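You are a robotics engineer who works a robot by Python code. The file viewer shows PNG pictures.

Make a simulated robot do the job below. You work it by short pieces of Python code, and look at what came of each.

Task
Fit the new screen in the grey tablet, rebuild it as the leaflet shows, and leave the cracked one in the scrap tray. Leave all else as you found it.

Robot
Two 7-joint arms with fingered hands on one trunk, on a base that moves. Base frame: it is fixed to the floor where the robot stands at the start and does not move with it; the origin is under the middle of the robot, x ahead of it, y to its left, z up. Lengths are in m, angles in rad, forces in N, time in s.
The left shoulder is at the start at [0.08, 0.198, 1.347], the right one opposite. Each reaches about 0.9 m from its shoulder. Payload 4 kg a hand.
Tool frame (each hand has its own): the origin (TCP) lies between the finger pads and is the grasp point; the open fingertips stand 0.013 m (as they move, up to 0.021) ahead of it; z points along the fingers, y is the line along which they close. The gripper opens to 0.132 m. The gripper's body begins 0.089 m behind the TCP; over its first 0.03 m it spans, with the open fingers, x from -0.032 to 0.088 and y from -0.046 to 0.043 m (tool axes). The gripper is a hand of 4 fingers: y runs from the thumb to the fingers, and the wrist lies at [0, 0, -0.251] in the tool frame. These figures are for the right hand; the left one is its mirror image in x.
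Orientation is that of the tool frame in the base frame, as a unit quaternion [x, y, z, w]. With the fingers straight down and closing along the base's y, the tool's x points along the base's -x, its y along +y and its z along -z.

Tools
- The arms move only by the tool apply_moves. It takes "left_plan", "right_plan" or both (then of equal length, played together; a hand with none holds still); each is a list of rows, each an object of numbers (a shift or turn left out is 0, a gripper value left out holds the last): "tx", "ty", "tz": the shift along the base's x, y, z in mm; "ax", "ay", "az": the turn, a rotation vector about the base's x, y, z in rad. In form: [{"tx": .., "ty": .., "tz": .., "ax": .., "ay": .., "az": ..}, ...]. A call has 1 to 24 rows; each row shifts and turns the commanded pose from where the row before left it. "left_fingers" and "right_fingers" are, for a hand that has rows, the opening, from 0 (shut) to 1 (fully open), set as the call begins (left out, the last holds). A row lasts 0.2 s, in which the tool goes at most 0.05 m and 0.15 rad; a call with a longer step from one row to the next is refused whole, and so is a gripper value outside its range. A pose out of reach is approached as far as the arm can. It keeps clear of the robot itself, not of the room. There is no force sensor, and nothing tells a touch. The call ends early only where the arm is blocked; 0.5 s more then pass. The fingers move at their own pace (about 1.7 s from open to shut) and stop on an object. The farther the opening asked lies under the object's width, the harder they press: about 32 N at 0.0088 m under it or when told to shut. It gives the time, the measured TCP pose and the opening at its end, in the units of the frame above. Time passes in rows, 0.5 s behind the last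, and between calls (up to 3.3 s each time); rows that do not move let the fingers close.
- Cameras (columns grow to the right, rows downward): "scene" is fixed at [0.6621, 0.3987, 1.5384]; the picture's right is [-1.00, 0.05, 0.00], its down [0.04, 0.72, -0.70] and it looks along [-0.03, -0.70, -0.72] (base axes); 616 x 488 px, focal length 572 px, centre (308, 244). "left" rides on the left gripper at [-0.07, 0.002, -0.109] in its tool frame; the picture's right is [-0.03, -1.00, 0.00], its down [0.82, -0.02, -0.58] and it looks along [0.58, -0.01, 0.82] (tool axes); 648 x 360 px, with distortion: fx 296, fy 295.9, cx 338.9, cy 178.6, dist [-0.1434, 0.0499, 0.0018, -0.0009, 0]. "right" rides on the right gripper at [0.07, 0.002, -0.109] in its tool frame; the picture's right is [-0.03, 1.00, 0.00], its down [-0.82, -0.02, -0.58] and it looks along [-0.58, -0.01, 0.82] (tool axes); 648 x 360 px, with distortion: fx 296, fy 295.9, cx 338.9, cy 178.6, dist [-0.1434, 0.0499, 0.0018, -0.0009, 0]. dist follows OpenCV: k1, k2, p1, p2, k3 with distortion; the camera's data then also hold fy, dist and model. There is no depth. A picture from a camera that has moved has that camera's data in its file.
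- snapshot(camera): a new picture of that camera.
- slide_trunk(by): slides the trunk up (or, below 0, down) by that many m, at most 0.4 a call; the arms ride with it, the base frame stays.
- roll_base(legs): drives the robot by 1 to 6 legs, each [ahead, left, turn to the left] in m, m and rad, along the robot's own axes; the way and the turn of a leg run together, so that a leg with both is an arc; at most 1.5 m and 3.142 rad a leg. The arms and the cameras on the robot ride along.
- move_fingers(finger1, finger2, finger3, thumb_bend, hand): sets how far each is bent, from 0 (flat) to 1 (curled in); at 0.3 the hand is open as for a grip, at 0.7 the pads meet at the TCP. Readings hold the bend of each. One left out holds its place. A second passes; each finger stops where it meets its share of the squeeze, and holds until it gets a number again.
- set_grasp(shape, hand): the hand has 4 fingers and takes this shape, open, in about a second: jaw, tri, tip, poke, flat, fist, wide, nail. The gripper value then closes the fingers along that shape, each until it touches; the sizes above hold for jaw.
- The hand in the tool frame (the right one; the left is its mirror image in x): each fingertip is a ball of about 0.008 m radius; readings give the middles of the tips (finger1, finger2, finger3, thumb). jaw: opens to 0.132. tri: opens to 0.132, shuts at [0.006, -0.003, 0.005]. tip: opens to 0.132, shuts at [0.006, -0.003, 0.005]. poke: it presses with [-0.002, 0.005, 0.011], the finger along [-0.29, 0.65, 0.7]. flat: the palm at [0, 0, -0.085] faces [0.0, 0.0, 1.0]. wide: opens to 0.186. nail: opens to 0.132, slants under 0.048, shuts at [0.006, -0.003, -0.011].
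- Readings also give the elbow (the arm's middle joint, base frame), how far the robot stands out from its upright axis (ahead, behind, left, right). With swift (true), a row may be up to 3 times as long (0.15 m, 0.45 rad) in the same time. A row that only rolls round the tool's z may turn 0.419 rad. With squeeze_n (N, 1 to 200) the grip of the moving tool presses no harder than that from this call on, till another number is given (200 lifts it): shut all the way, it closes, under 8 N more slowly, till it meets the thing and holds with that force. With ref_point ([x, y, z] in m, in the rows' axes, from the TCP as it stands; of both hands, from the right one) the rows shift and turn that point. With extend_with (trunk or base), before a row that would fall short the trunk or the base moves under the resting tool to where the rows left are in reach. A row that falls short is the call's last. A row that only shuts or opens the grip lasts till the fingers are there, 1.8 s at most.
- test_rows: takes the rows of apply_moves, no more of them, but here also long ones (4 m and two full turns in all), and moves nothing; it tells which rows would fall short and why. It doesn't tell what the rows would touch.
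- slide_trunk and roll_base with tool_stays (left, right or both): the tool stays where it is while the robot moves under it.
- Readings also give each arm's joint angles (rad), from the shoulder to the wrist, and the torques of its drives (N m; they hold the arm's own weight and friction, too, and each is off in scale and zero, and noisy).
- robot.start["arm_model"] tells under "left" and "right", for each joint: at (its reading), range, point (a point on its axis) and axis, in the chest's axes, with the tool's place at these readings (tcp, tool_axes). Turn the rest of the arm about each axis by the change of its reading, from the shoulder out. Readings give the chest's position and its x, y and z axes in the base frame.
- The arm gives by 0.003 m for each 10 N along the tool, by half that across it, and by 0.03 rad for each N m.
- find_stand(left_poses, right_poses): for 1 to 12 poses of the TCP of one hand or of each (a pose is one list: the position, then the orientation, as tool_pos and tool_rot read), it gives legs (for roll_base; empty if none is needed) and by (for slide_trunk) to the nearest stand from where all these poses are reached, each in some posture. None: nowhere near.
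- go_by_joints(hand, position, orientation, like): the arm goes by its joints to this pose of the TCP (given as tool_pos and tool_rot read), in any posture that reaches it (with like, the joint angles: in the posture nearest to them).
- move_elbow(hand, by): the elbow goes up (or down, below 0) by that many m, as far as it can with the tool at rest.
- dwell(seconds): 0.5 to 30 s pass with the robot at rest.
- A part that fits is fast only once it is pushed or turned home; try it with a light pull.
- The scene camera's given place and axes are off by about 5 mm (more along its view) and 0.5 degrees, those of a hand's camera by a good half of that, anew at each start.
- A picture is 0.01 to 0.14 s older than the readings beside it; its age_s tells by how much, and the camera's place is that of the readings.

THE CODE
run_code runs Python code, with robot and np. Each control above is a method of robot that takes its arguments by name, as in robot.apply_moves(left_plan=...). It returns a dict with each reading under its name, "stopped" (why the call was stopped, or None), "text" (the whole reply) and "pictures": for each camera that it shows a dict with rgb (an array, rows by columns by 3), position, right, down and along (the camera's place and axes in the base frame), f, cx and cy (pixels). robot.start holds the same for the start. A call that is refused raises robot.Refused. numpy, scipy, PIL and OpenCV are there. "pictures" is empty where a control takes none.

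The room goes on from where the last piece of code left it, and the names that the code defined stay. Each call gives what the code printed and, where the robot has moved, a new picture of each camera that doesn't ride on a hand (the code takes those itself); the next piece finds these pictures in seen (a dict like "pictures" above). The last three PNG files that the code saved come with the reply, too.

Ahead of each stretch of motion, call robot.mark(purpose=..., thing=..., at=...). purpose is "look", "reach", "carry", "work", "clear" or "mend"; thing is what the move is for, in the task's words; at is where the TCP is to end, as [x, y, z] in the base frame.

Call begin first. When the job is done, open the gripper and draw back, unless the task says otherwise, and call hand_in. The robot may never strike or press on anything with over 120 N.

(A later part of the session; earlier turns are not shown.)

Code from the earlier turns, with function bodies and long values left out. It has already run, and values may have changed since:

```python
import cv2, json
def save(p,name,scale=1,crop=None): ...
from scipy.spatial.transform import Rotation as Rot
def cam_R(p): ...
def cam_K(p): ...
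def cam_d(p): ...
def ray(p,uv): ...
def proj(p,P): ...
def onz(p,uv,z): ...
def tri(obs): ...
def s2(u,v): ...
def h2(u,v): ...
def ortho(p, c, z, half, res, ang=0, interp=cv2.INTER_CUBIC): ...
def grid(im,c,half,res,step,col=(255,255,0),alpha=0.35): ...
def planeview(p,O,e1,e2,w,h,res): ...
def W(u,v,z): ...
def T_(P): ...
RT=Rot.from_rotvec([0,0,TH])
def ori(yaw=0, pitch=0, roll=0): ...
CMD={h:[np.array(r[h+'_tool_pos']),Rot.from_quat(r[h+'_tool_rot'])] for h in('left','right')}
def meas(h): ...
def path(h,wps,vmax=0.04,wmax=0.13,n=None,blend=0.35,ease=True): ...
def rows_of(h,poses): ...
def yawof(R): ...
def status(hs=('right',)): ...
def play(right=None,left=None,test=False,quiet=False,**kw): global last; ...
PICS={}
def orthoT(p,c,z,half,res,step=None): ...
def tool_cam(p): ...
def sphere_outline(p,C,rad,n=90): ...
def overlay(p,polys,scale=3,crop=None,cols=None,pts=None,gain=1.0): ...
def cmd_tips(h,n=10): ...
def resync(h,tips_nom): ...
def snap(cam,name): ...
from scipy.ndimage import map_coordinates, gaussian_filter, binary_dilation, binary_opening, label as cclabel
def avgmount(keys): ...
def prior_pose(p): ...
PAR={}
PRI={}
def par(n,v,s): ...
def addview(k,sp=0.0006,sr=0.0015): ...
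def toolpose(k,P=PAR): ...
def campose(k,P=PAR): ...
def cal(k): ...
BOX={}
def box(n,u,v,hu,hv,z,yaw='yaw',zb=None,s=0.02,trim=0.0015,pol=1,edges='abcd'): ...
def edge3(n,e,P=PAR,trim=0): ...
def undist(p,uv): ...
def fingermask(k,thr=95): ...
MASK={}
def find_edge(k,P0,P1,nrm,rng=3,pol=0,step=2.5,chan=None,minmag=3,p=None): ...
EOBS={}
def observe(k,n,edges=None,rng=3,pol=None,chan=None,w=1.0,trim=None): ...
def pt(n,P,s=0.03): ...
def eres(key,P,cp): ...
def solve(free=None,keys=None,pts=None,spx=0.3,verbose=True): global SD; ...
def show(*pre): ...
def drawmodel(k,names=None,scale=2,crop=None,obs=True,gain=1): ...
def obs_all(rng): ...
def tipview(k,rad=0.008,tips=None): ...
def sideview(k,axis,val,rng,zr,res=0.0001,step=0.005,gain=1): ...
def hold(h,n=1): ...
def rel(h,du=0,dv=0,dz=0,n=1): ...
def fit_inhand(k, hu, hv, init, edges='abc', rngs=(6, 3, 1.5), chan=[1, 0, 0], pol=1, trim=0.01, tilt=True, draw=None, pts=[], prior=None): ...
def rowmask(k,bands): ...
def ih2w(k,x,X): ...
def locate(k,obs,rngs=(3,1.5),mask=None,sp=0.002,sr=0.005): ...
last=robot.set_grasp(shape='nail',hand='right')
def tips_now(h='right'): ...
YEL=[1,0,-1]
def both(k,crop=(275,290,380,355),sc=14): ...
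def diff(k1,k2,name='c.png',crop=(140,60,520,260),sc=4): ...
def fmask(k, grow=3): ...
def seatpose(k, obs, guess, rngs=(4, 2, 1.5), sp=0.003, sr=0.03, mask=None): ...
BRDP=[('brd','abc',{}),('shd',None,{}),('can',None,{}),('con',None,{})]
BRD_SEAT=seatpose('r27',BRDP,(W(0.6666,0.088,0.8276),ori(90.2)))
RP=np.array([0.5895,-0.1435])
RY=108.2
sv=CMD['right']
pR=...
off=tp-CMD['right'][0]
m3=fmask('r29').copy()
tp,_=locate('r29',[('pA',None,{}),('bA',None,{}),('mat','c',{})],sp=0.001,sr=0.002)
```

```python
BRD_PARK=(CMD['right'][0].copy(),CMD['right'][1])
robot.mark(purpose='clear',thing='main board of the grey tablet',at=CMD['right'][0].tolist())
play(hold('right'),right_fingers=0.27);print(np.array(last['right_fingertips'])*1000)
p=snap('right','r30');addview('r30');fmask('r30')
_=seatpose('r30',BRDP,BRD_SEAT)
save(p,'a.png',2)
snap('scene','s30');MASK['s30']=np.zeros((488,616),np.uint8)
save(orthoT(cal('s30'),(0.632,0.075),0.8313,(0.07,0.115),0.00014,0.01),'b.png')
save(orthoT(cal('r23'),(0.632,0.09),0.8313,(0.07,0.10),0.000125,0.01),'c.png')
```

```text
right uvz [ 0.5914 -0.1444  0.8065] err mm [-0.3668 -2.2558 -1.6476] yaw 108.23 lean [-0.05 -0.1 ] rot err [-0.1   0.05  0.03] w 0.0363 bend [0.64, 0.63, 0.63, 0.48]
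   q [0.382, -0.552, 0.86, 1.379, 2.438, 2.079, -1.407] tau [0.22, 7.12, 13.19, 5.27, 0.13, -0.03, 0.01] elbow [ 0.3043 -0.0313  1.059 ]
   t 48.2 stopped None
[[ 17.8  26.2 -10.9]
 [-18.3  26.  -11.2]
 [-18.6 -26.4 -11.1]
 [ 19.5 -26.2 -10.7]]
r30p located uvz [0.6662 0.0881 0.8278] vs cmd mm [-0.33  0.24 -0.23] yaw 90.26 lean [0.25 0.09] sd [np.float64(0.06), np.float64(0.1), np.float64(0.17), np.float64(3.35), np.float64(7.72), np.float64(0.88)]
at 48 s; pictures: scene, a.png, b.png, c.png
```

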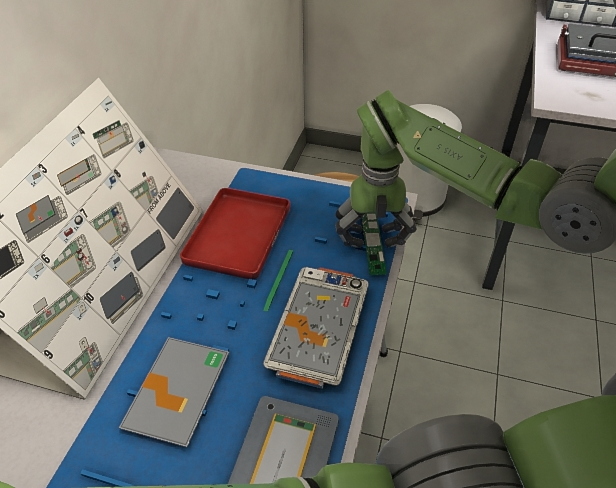

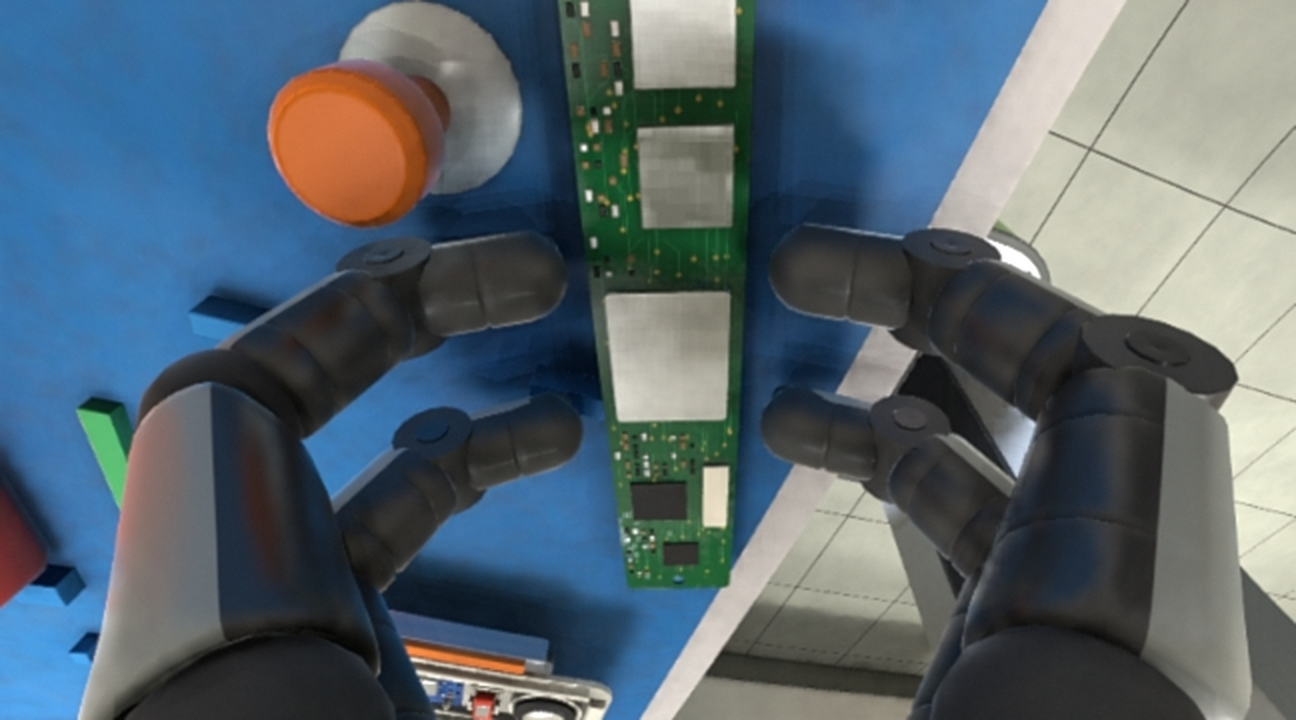

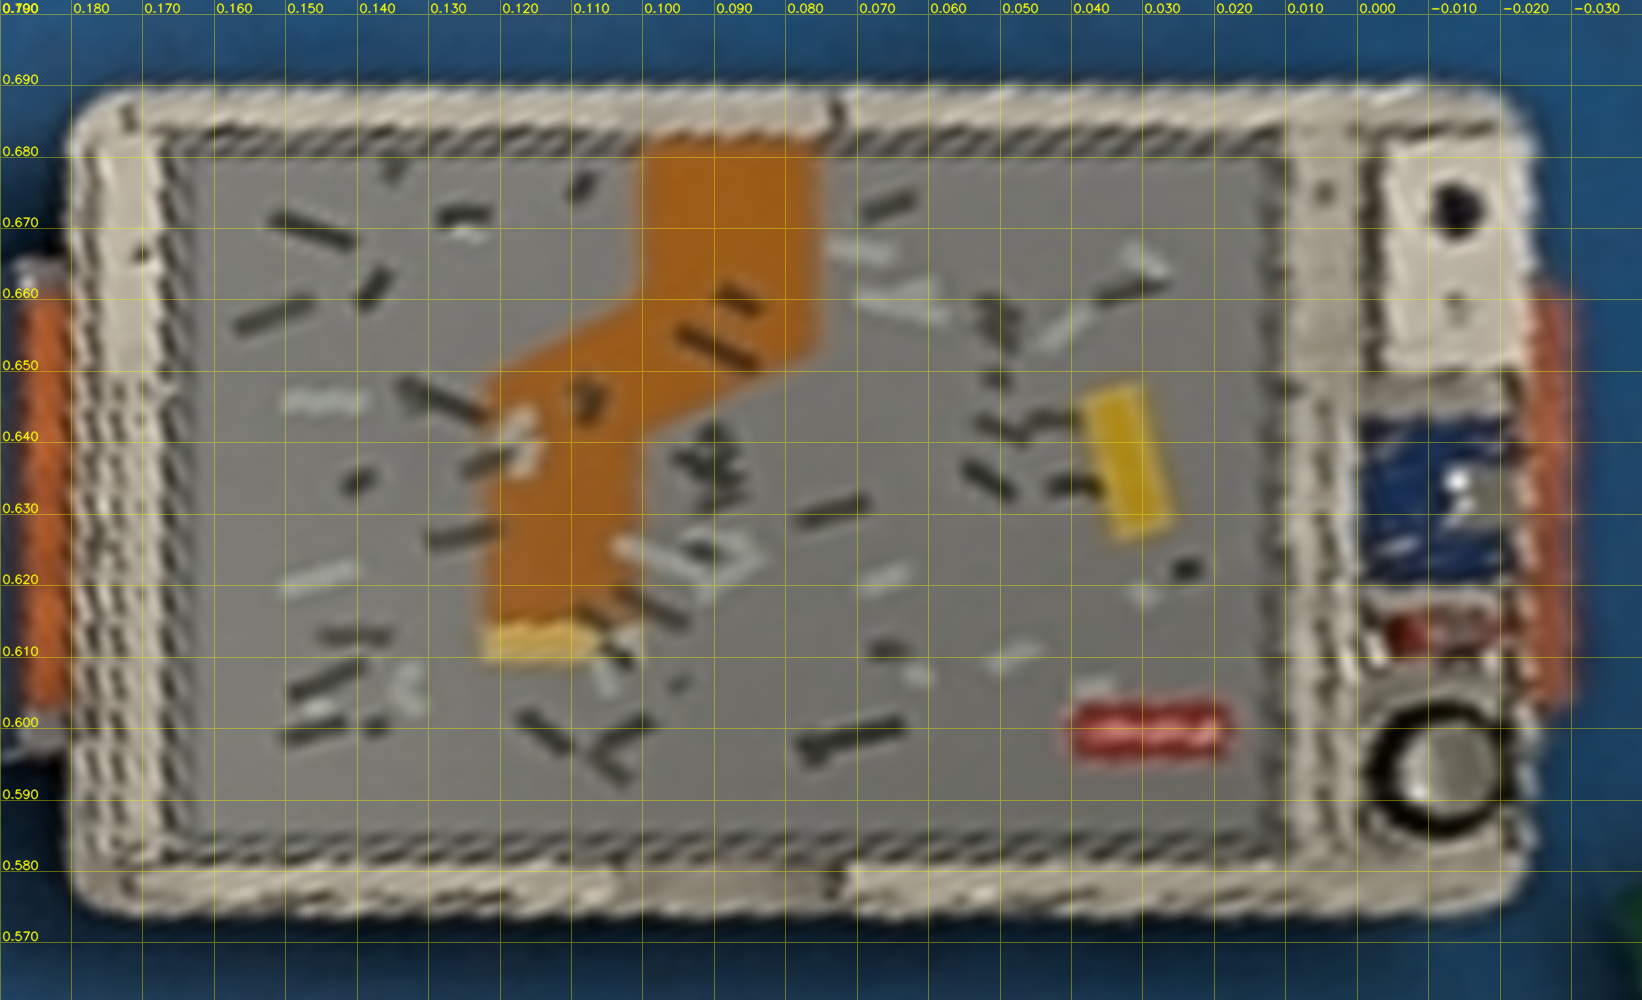

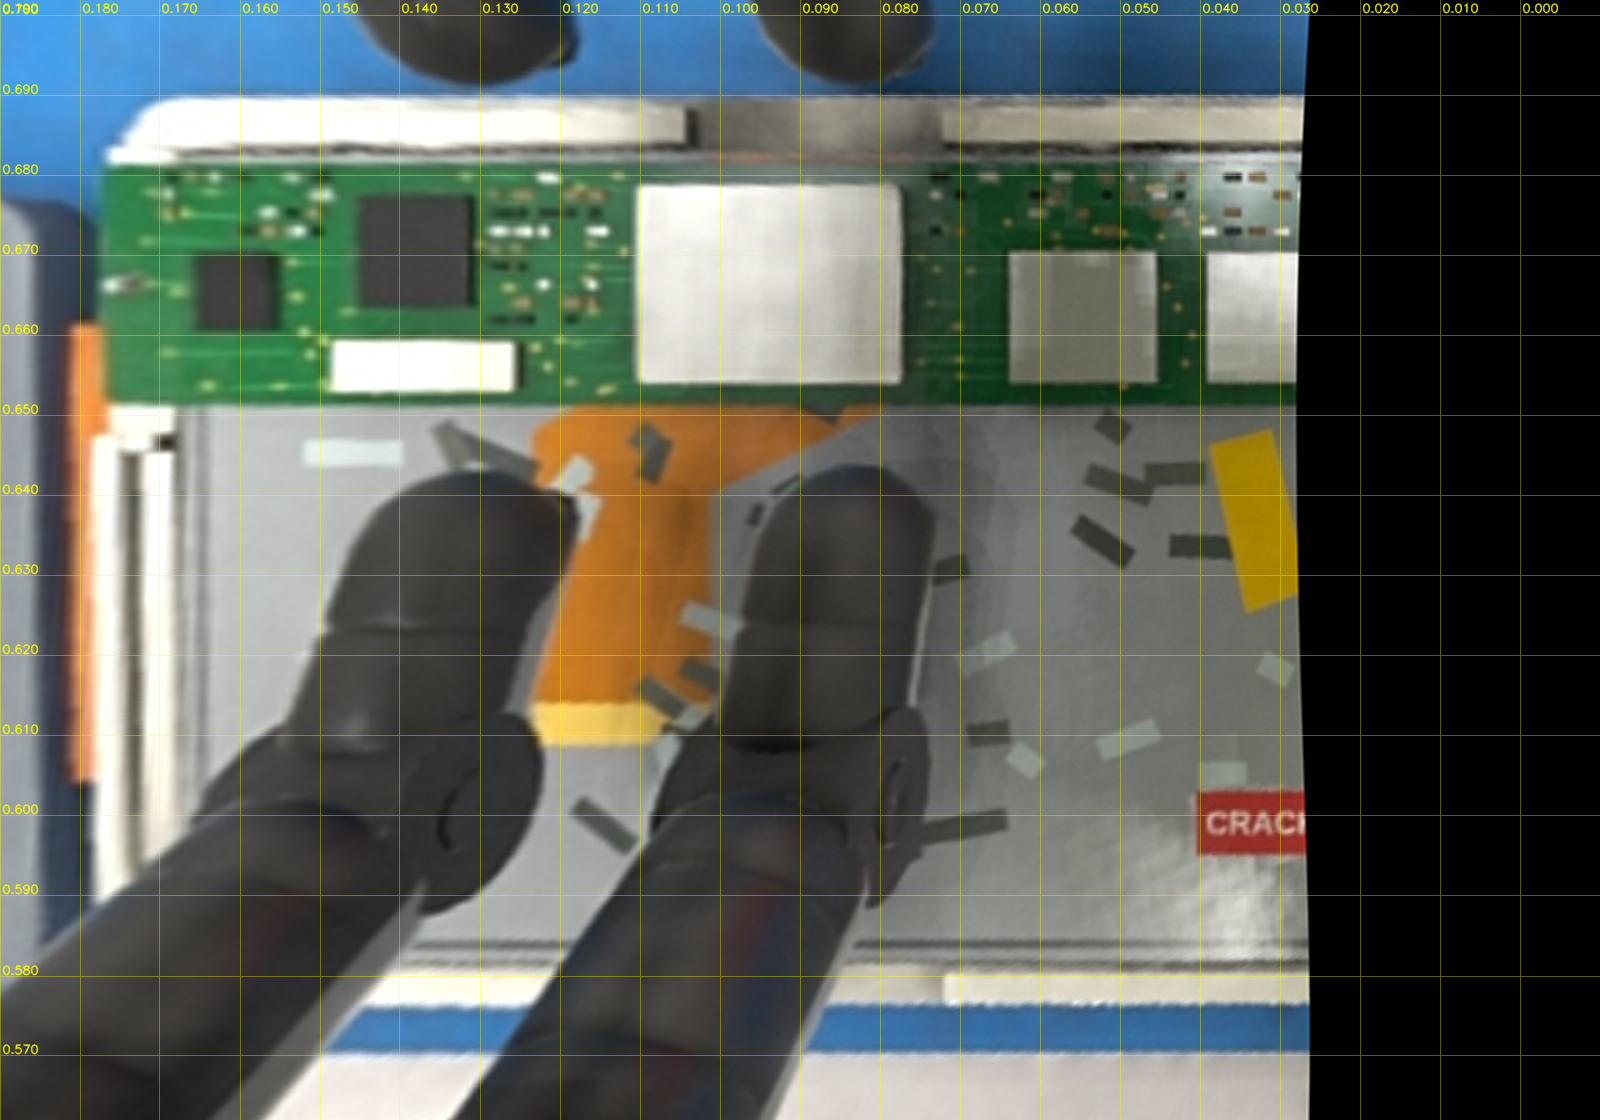

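```python
save(orthoT(cal('s0'),(0.83,-0.085),0.822,(0.09,0.12),0.00017,0.01),'a.png')
save(orthoT(cal('r1'),(0.83,-0.085),0.822,(0.09,0.12),0.00017,0.01),'b.png')
```

```text
at 48 s; pictures: a.png, b.png
```

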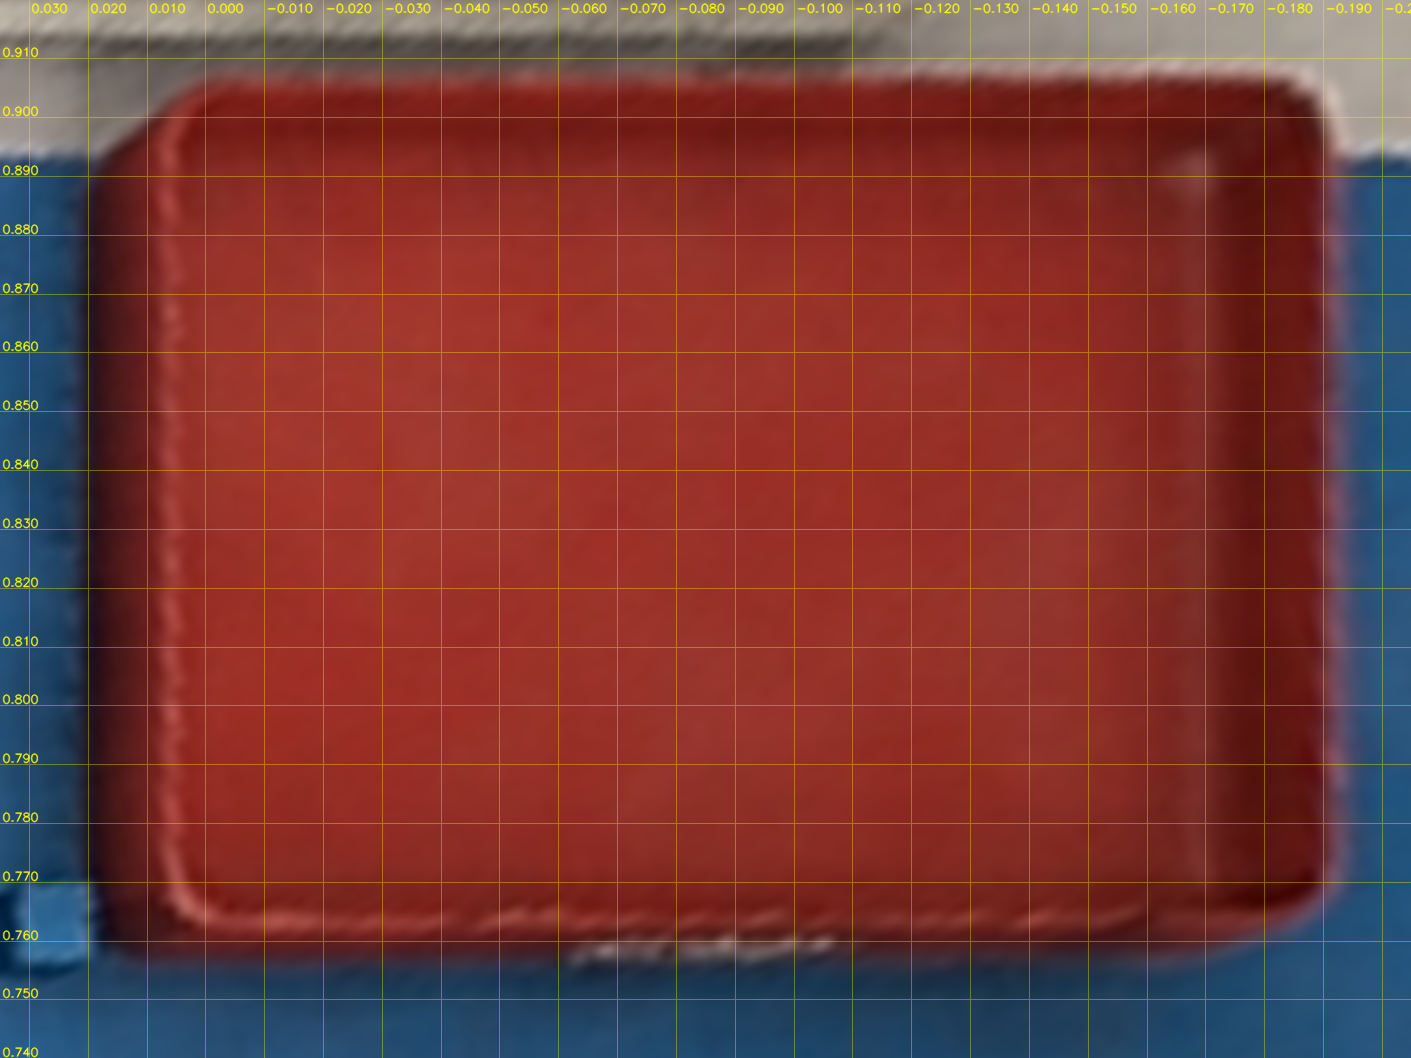

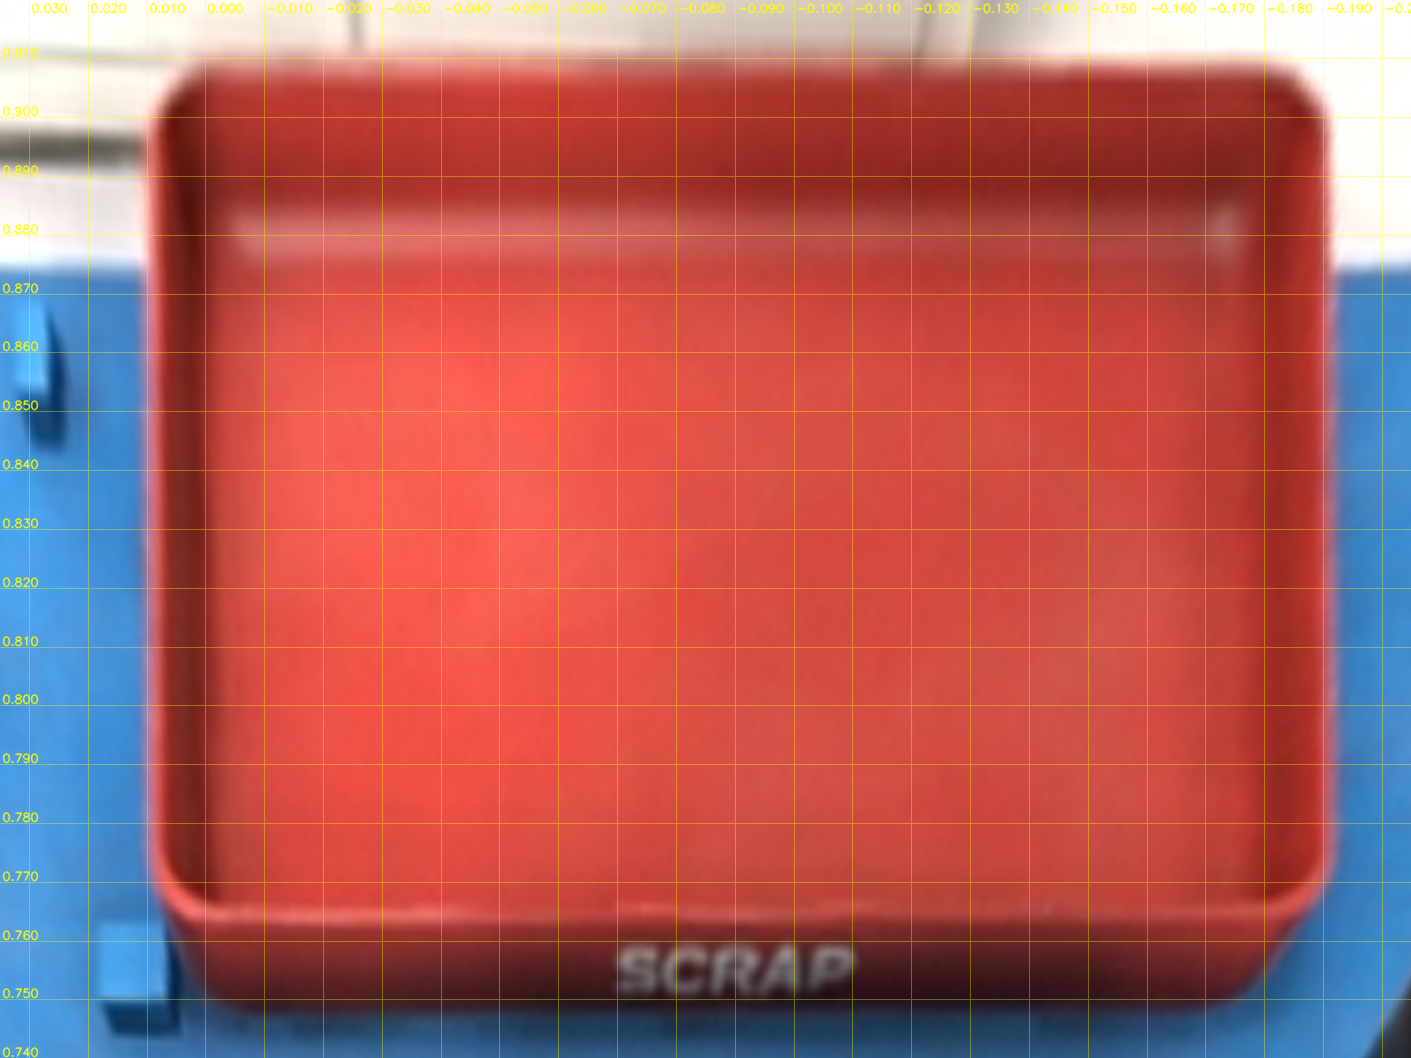

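```python
SG=np.array([0.6323,0.1050]);SR=ori(90.0,0,5)
p0,R0=CMD['right'];pre=[(p0+[0,0,z],R0) for z in(0.012,0.034)]
sv=CMD['right'];CMD['right']=[pre[-1][0],R0]
pR=pre+path('right',[(p0+W(0.003,0.01,0.066),R0),(W(SG[0],SG[1]-0.02,0.885),SR),(W(*SG,0.858),SR)],vmax=0.036,ease=False,n=10);CMD['right']=sv
t=play(pR,test=True)
if 'short' not in t['text']:
    robot.mark(purpose='reach',thing='cracked screen',at=W(*SG,0.844).tolist())
    play(pR,right_fingers=0.645);print(np.array(last['right_fingertips'])*1000)
    p=snap('right','r31');addview('r31');save(overlay(p,tipview('r31'),2),'a.png')
    snap('scene','s31');save(overlay(PICS['s31'],[],9,(255,270,385,390),gain=1.3),'b.png')
    save(orthoT(cal('r31'),(0.632,0.11),0.8313,(0.07,0.08),0.000125,0.01),'c.png')
```

```text
every row is in reach
right fingertips at the last pose, as now bent (base frame): [[0.6, -0.118, 0.866], [0.612, -0.084, 0.869], [0.662, -0.101, 0.869], [0.649, -0.136, 0.866]]
right uvz [0.6319 0.1061 0.8563] err mm [-0.3514  1.1302 -1.7   ] yaw 90.14 lean [-0.4   4.77] rot err [-0.22  0.39  0.16] w 0.0833 bend [0.44, 0.44, 0.44, 0.45]
   q [-0.34, -0.361, 0.763, 1.445, 2.386, 2.299, -0.483] tau [0.91, 9.62, 14.17, 5.51, 0.21, -0.03, 0.03] elbow [ 0.3452 -0.0184  1.0601]
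   t 51.1 stopped None
[[ 18.1  51.4   5.1]
 [-17.8  50.1   4.9]
 [-17.6 -50.6   5.6]
 [ 18.7 -51.2   6.7]]
at 51 s; pictures: scene, a.png, b.png, c.png
```

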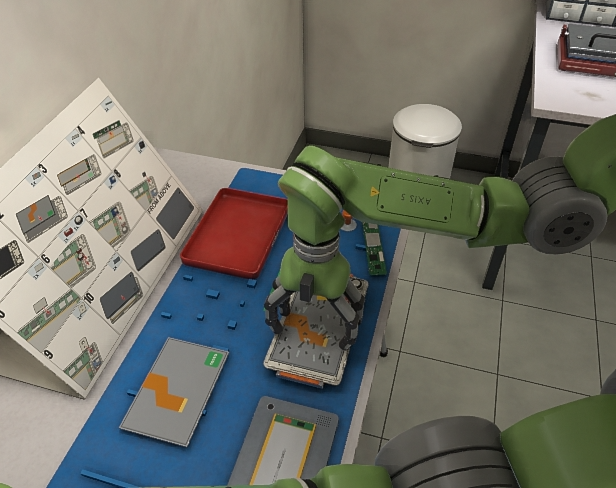

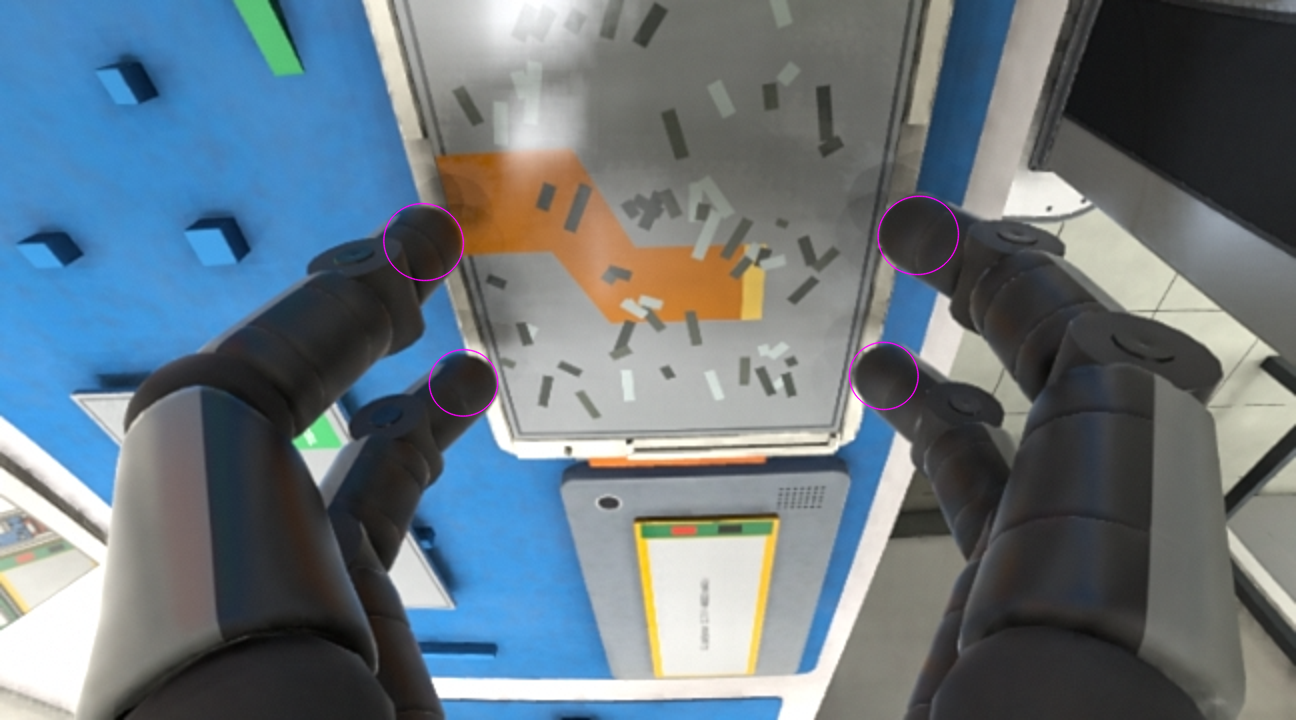

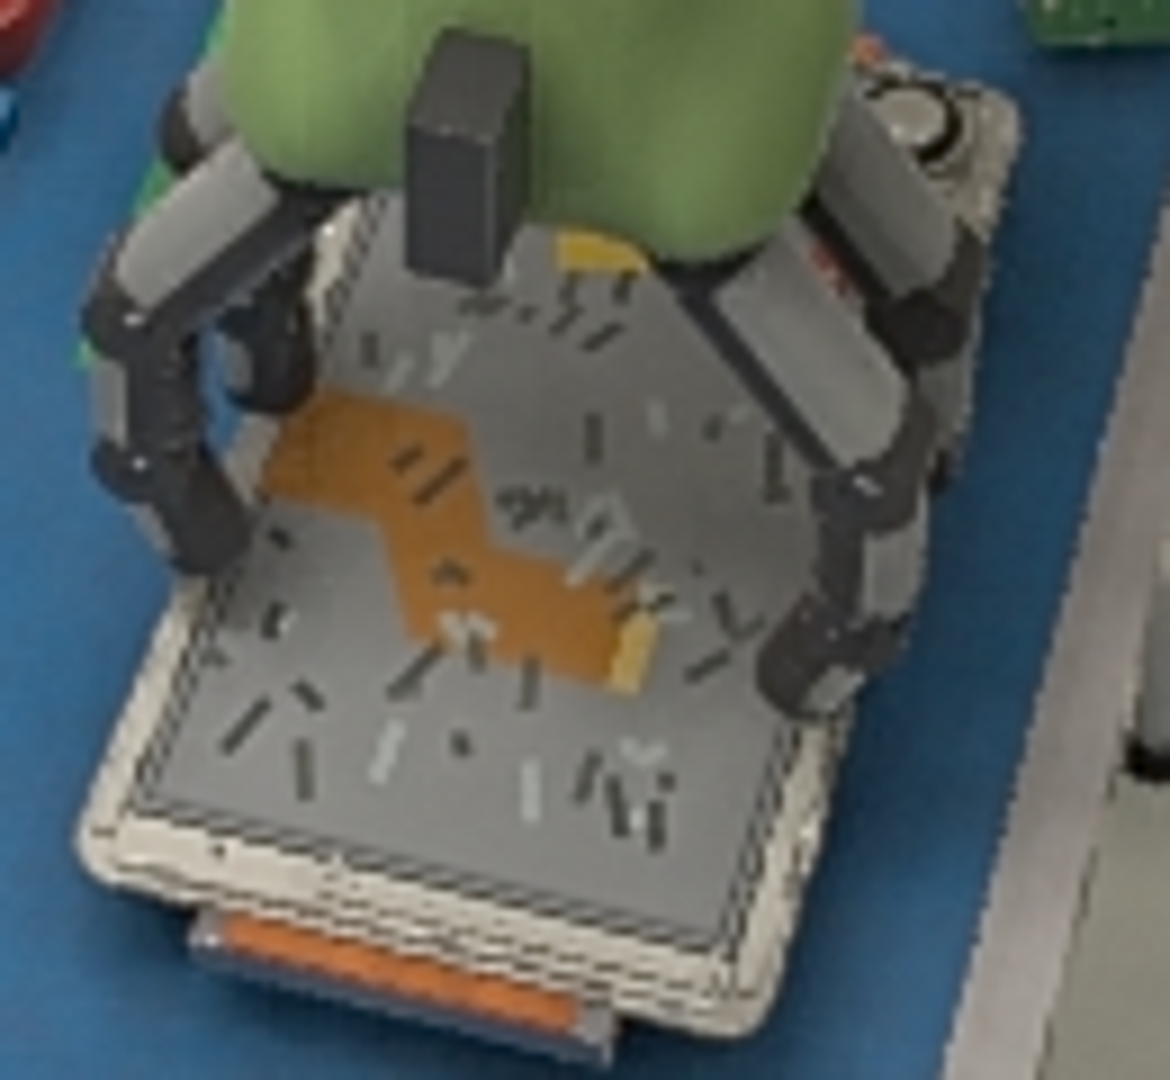

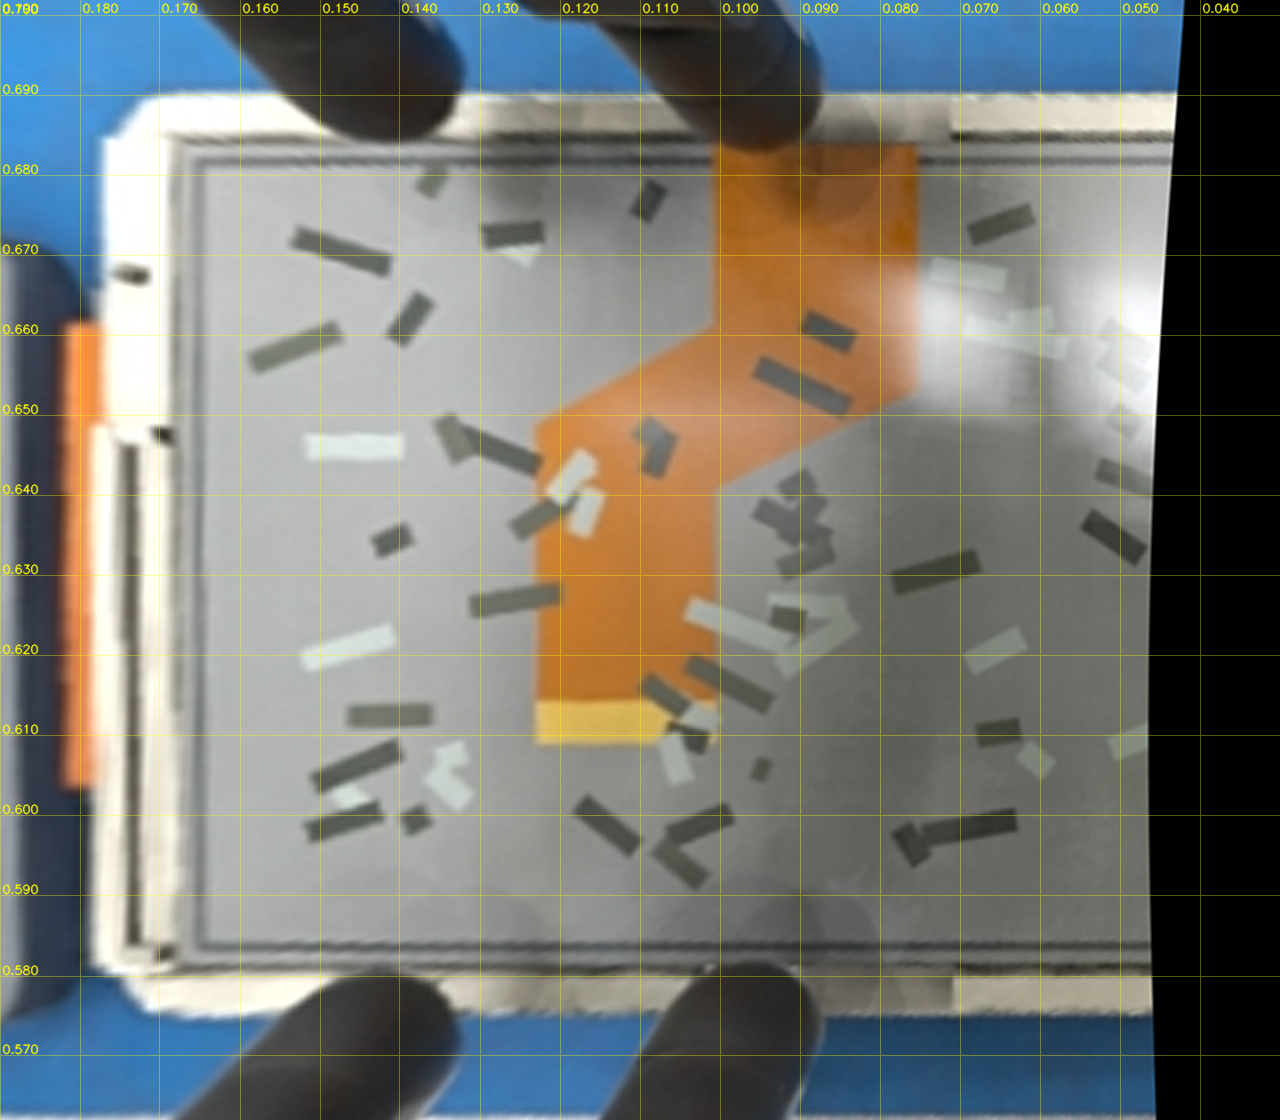

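```python
_fe=find_edge
def find_ridge(k,P0,P1,nrm,rng=3,chan=None,p=None,step=2.5,minmag=1.0):
    p=p or cal(k); im=p['rgb'].astype(float); g=im.mean(2) if chan is None else im@np.array(chan,float)
    ts=np.linspace(0,1,400);uv=proj(p,P0+ts[:,None]*(P1-P0));H,Wd=g.shape
    ok=(uv[:,0]>4)&(uv[:,0]<Wd-5)&(uv[:,1]>4)&(uv[:,1]<H-5)
    if ok.sum()<2: return np.zeros((0,2))
    ts=ts[ok];uv=uv[ok];s=np.concatenate([[0],np.cumsum(np.linalg.norm(np.diff(uv,axis=0),axis=1))])
    n=int(min(max(1,s[-1]/step),40));tt=np.interp((np.arange(n)+.5)/n*s[-1],s,ts);out=[];offs=np.arange(-rng-2,rng+2.01,0.125)
    for t in tt:
        X=P0+t*(P1-P0);q=proj(p,[X,X+1e-3*(P1-P0)]);tg=q[1]-q[0];tg/=np.linalg.norm(tg);nn=np.array([-tg[1],tg[0]])
        if k in MASK and MASK[k][int(q[0][1]+.5),int(q[0][0]+.5)]: continue
        pts=q[0]+offs[None,:,None]*nn+np.linspace(-2,2,9)[:,None,None]*tg
        d=np.gradient(np.gradient(gaussian_filter(map_coordinates(g,[pts[...,1],pts[...,0]],order=1,mode='nearest').mean(0),5,mode='nearest')))*64
        i=16+np.argmax(d[16:-16])
        if d[i]<minmag or i in(16,len(d)-17): continue
        out.append(q[0]+(offs[i]+0.125*0.5*(d[i-1]-d[i+1])/(d[i-1]-2*d[i]+d[i+1]+1e-9))*nn)
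    return np.array(out).reshape(-1,2)
def find_edge(k,P0,P1,nrm,rng=3,pol=0,step=2.5,chan=None,minmag=3,p=None):
    if pol==2: return find_ridge(k,P0,P1,nrm,rng,chan,p)
    return _fe(k,P0,P1,nrm,rng,pol,step,chan,minmag,p)
def jmask(k,grow=3):
    # finger mask for wide openings
    p=cal(k);tp,tR=toolpose(k);mk=np.zeros((360,648),np.uint8)
    for t in PICS[k]['tips']:
        s=np.sign(t[1]);J=[t,t+[0,s*0.013,-0.021],np.array([t[0],s*0.072,-0.052]),np.array([t[0],s*0.04,-0.09])]
        for a,b,rad in zip(J[:-1],J[1:],(0.009,0.013,0.014)):
            pts_=np.vstack([sphere_outline(p,tp+tR@c,rad,24) for c in(a,b)]);pts_=pts_[pts_[:,0]>-1e3]
            if len(pts_)>2: cv2.fillConvexPoly(mk,cv2.convexHull(pts_.astype(np.int32)),1)
    mk[200:,40:200]=1;mk[170:,470:640]=1
    MASK[k]=cv2.dilate(mk,np.ones((2*grow+1,)*2,np.uint8));return MASK[k]
jmask('r31')
par('zs',0.8313,0.01)
box('sl',0.6324,0.088,0.0485,0.0755,'zs',trim=0.004,pol=2)
box('f1',0.671,0.088,0.009,0.0125,'zs',trim=0.001,edges='bd');BOX['f1']['chan']=YEL
box('f2',0.630,0.1115,0.009,0.011,'zs',trim=0.001,edges='bd');BOX['f2']['chan']=YEL
box('au',0.6118,0.1155,0.0027,0.006,'zs',trim=0.0005,edges='ac');BOX['au']['chan']=[0,1,0]
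for n,a in dict(k6=(0.7685,0.103,0.005,0.0055),k8=(0.8237,0.111,0.005,0.004),k7=(0.7685,0.153,0.013,0.004)).items():
    box(n,*a,'zr',zb='zm',trim=0.001);BOX[n]['chan']=[0,0.5,0.5]
STAT=[('k4',None,dict(w=.6)),('cvp','ac',{}),('mat','bc',{}),('new','bd',{})]
tp,_=locate('r31',STAT,rngs=(4,2))
MASK['r23']=fmask('r23').copy();MASK['r23'][:,:370]=1;MASK['r24']=fmask('r24').copy();MASK['r24'][:,:380]=1
SCR=['sl','f1','f2','au']
for rng in(2,1.5):
    for n in SCR: observe('r31',n,'abc' if n=='sl' else None,rng=rng)
    for n in SCR[1:]: observe('s30',n,rng=rng)
    observe('r23','sl','bc',rng=rng);observe('r24','sl','bc',rng=rng);observe('r23','au',rng=rng);observe('r23','f2',rng=rng)
    for n in('k6','k8'): observe('r31',n,rng=rng,w=.6);observe('s0',n,rng=rng,w=.6)
    observe('r13b','k6',rng=rng,w=.6);observe('r13b','k8',rng=rng,w=.6)
    ks=[q for q in EOBS if q[1] in SCR+['k6','k8'] or q[0]=='r31']
    solve(free=['v_r31_','zs','sl_','f1_','f2_','au_','k6_','k8_'],keys=ks,pts=[])
show('zs','sl_','f1_','f2_','au_','k6_','k8_','v_r31_')
tp,tR=toolpose('r31');print(T_(tp),T_(tp-CMD['right'][0])*1e3,yawof(Rot.from_matrix(tR)),np.degrees(RT.inv().apply(tR[:,2])[:2]))
save(drawmodel('r31',SCR+['k4','k6','k8','cvp','mat','new'],2),'a.png')
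```

```text
r31 located uvz [0.6318 0.1058 0.8557] vs cmd mm [-0.54  0.83 -2.32] yaw 90.01 lean [-0.14  4.84] sd [np.float64(0.51), np.float64(0.79), np.float64(0.14), np.float64(0.87), np.float64(2.42), np.float64(0.81)]
cost 21.889980735356176 n 484
cost 21.956875970191867 n 493
zs =831.8(0.2)
sl_ u=632.5(0.1) v=88.3(14.1) hu=48.1(0.1) hv=75.8(14.1)
f1_ u=671.0(20.0) v=88.4(0.1) hu=9.0(20.0) hv=12.5(0.1)
f2_ u=630.0(20.0) v=111.7(0.1) hu=9.0(20.0) hv=10.9(0.1)
au_ u=611.8(0.1) v=115.5(20.0) hu=2.6(0.1) hv=6.0(20.0)
k6_ u=768.9(0.2) v=104.9(0.4) hu=4.6(0.1) hv=7.0(0.4)
k8_ u=822.5(0.2) v=111.0(20.0) hu=4.3(0.2) hv=4.0(20.0)
v_r31_ 0=0.3(0.1) 1=1.6(0.1) 2=-1.8(0.1) 3=-0.0(0.6) 4=1.7(1.0) 5=-0.0(0.5)
[0.6322 0.1068 0.8557] [-0.055   1.824  -2.2567] 90.07118865529888 [-0.3567  4.801 ]
at 51 s; pictures: a.png
```

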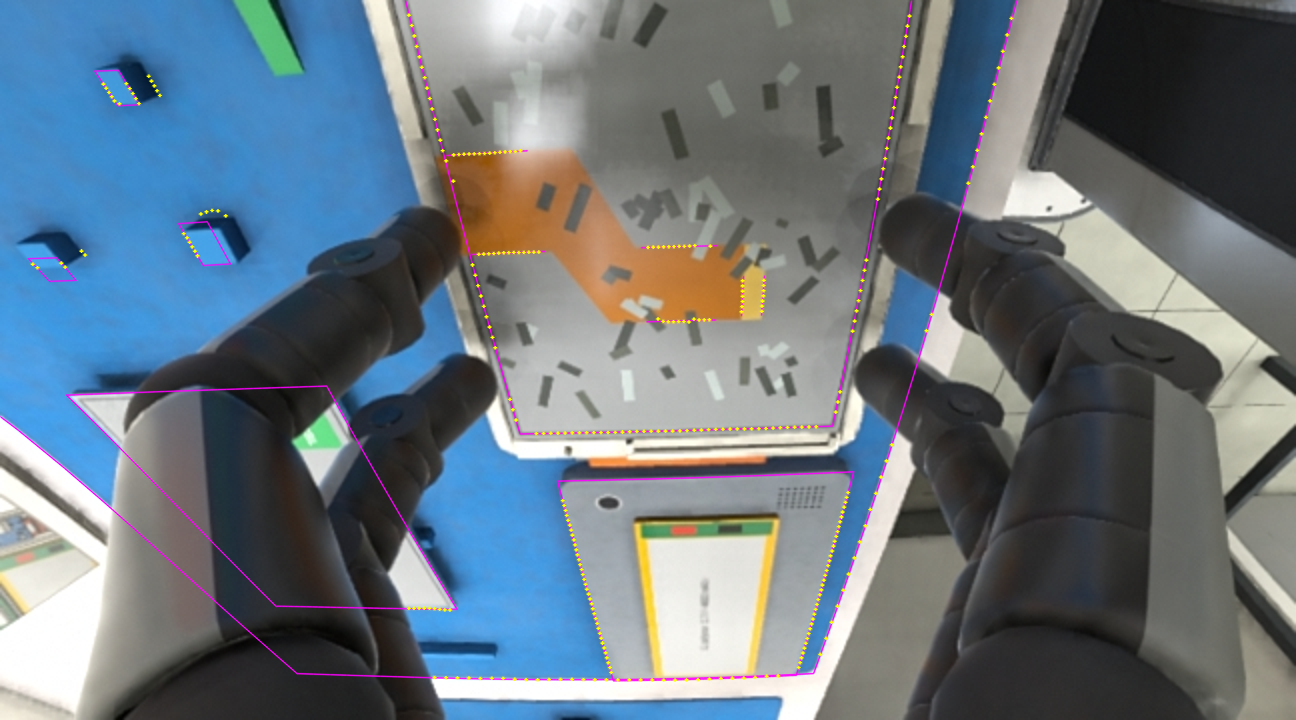

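```python
for n,uv in(('k6',h2(211,245)),('k8',h2(42,255))):
    q=T_(onz(cal('r31'),uv,PAR['zr']));print(n,q);PAR[n+'_u']=PRI[n+'_u']=q[0];PAR[n+'_v']=PRI[n+'_v']=q[1]
PAR['k6_hu']=0.0065;PAR['k6_hv']=0.006;PAR['k8_hu']=0.005;PAR['k8_hv']=0.005
for rng in(3,1.5):
    for n in('k6','k8'):
        for k in('r31','s0','r13b'): observe(k,n,rng=rng,w=.6)
    solve(free=['k6_','k8_'],keys=[q for q in EOBS if q[1] in('k6','k8')],pts=[])
solve(free=['v_r31_','zs','sl_','f1_','f2_','au_','k6_','k8_'],keys=[q for q in EOBS if q[1] in SCR+['k6','k8'] or q[0]=='r31'],pts=[])
show('zs','sl_','f1_','k6_','k8_')
tp,tR=toolpose('r31');off=tp-CMD['right'][0];print(T_(tp))
play(path('right',[(W(0.6325,0.1055,0.8445)-off,SR)],vmax=0.005))
print(np.array(last['right_fingertips'])*1000)
def both2(k,crop=(255,290,385,370),sc=11):
    p=snap('right','r'+k);addview('r'+k);jmask('r'+k);save(overlay(p,[],4,(130,40,530,260),gain=1.3),'a.png')
    snap('scene','s'+k);save(overlay(PICS['s'+k],[],sc,crop,gain=1.5),'b.png')
both2('32')
SCRP=[('sl','abc',{}),('f1',None,{}),('f2',None,{}),('au',None,{})]
STAT=[('k4',None,dict(w=.6)),('k6',None,dict(w=.6)),('k8',None,dict(w=.6)),('cvp','ac',{}),('mat','bc',{})]
_=locate('r32',SCRP+STAT,rngs=(4,2,1.5))
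```

```text
k6 [0.7671 0.1054 0.8101]
k8 [0.8218 0.1061 0.8101]
cost 2.0986086631505483 n 114
cost 1.5755369888897859 n 100
cost 17.77593593732263 n 545
zs =831.9(0.2)
sl_ u=632.5(0.1) v=88.3(14.1) hu=48.1(0.1) hv=75.8(14.1)
f1_ u=671.0(20.0) v=88.5(0.1) hu=9.0(20.0) hv=12.4(0.1)
k6_ u=767.6(0.1) v=106.2(0.3) hu=5.8(0.1) hv=5.9(0.3)
k8_ u=822.6(0.1) v=106.3(0.1) hu=4.4(0.1) hv=4.0(0.1)
[0.6322 0.1069 0.8557]
right uvz [0.6318 0.1043 0.8463] err mm [-0.8037  0.6628 -0.4944] yaw 90.14 lean [-0.2   5.05] rot err [0.06 0.19 0.15] w 0.0833 bend [0.44, 0.44, 0.44, 0.45]
   q [-0.332, -0.356, 0.733, 1.445, 2.419, 2.251, -0.464] tau [0.26, 8.98, 14.25, 5.03, 0.13, 0.02, 0.06] elbow [ 0.3399 -0.0172  1.0563]
   t 52.0 stopped None
[[ 18.1  51.4   5.1]
 [-17.8  50.1   4.9]
 [-17.6 -50.6   5.6]
 [ 19.  -50.9   5.7]]
r32 located uvz [0.6319 0.1042 0.8455] vs cmd mm [-0.62  0.58 -1.27] yaw 90.12 lean [-0.17  5.04] sd [np.float64(0.04), np.float64(0.05), np.float64(0.07), np.float64(0.55), np.float64(0.58), np.float64(0.39)]
at 52 s; pictures: scene, a.png, b.png
```

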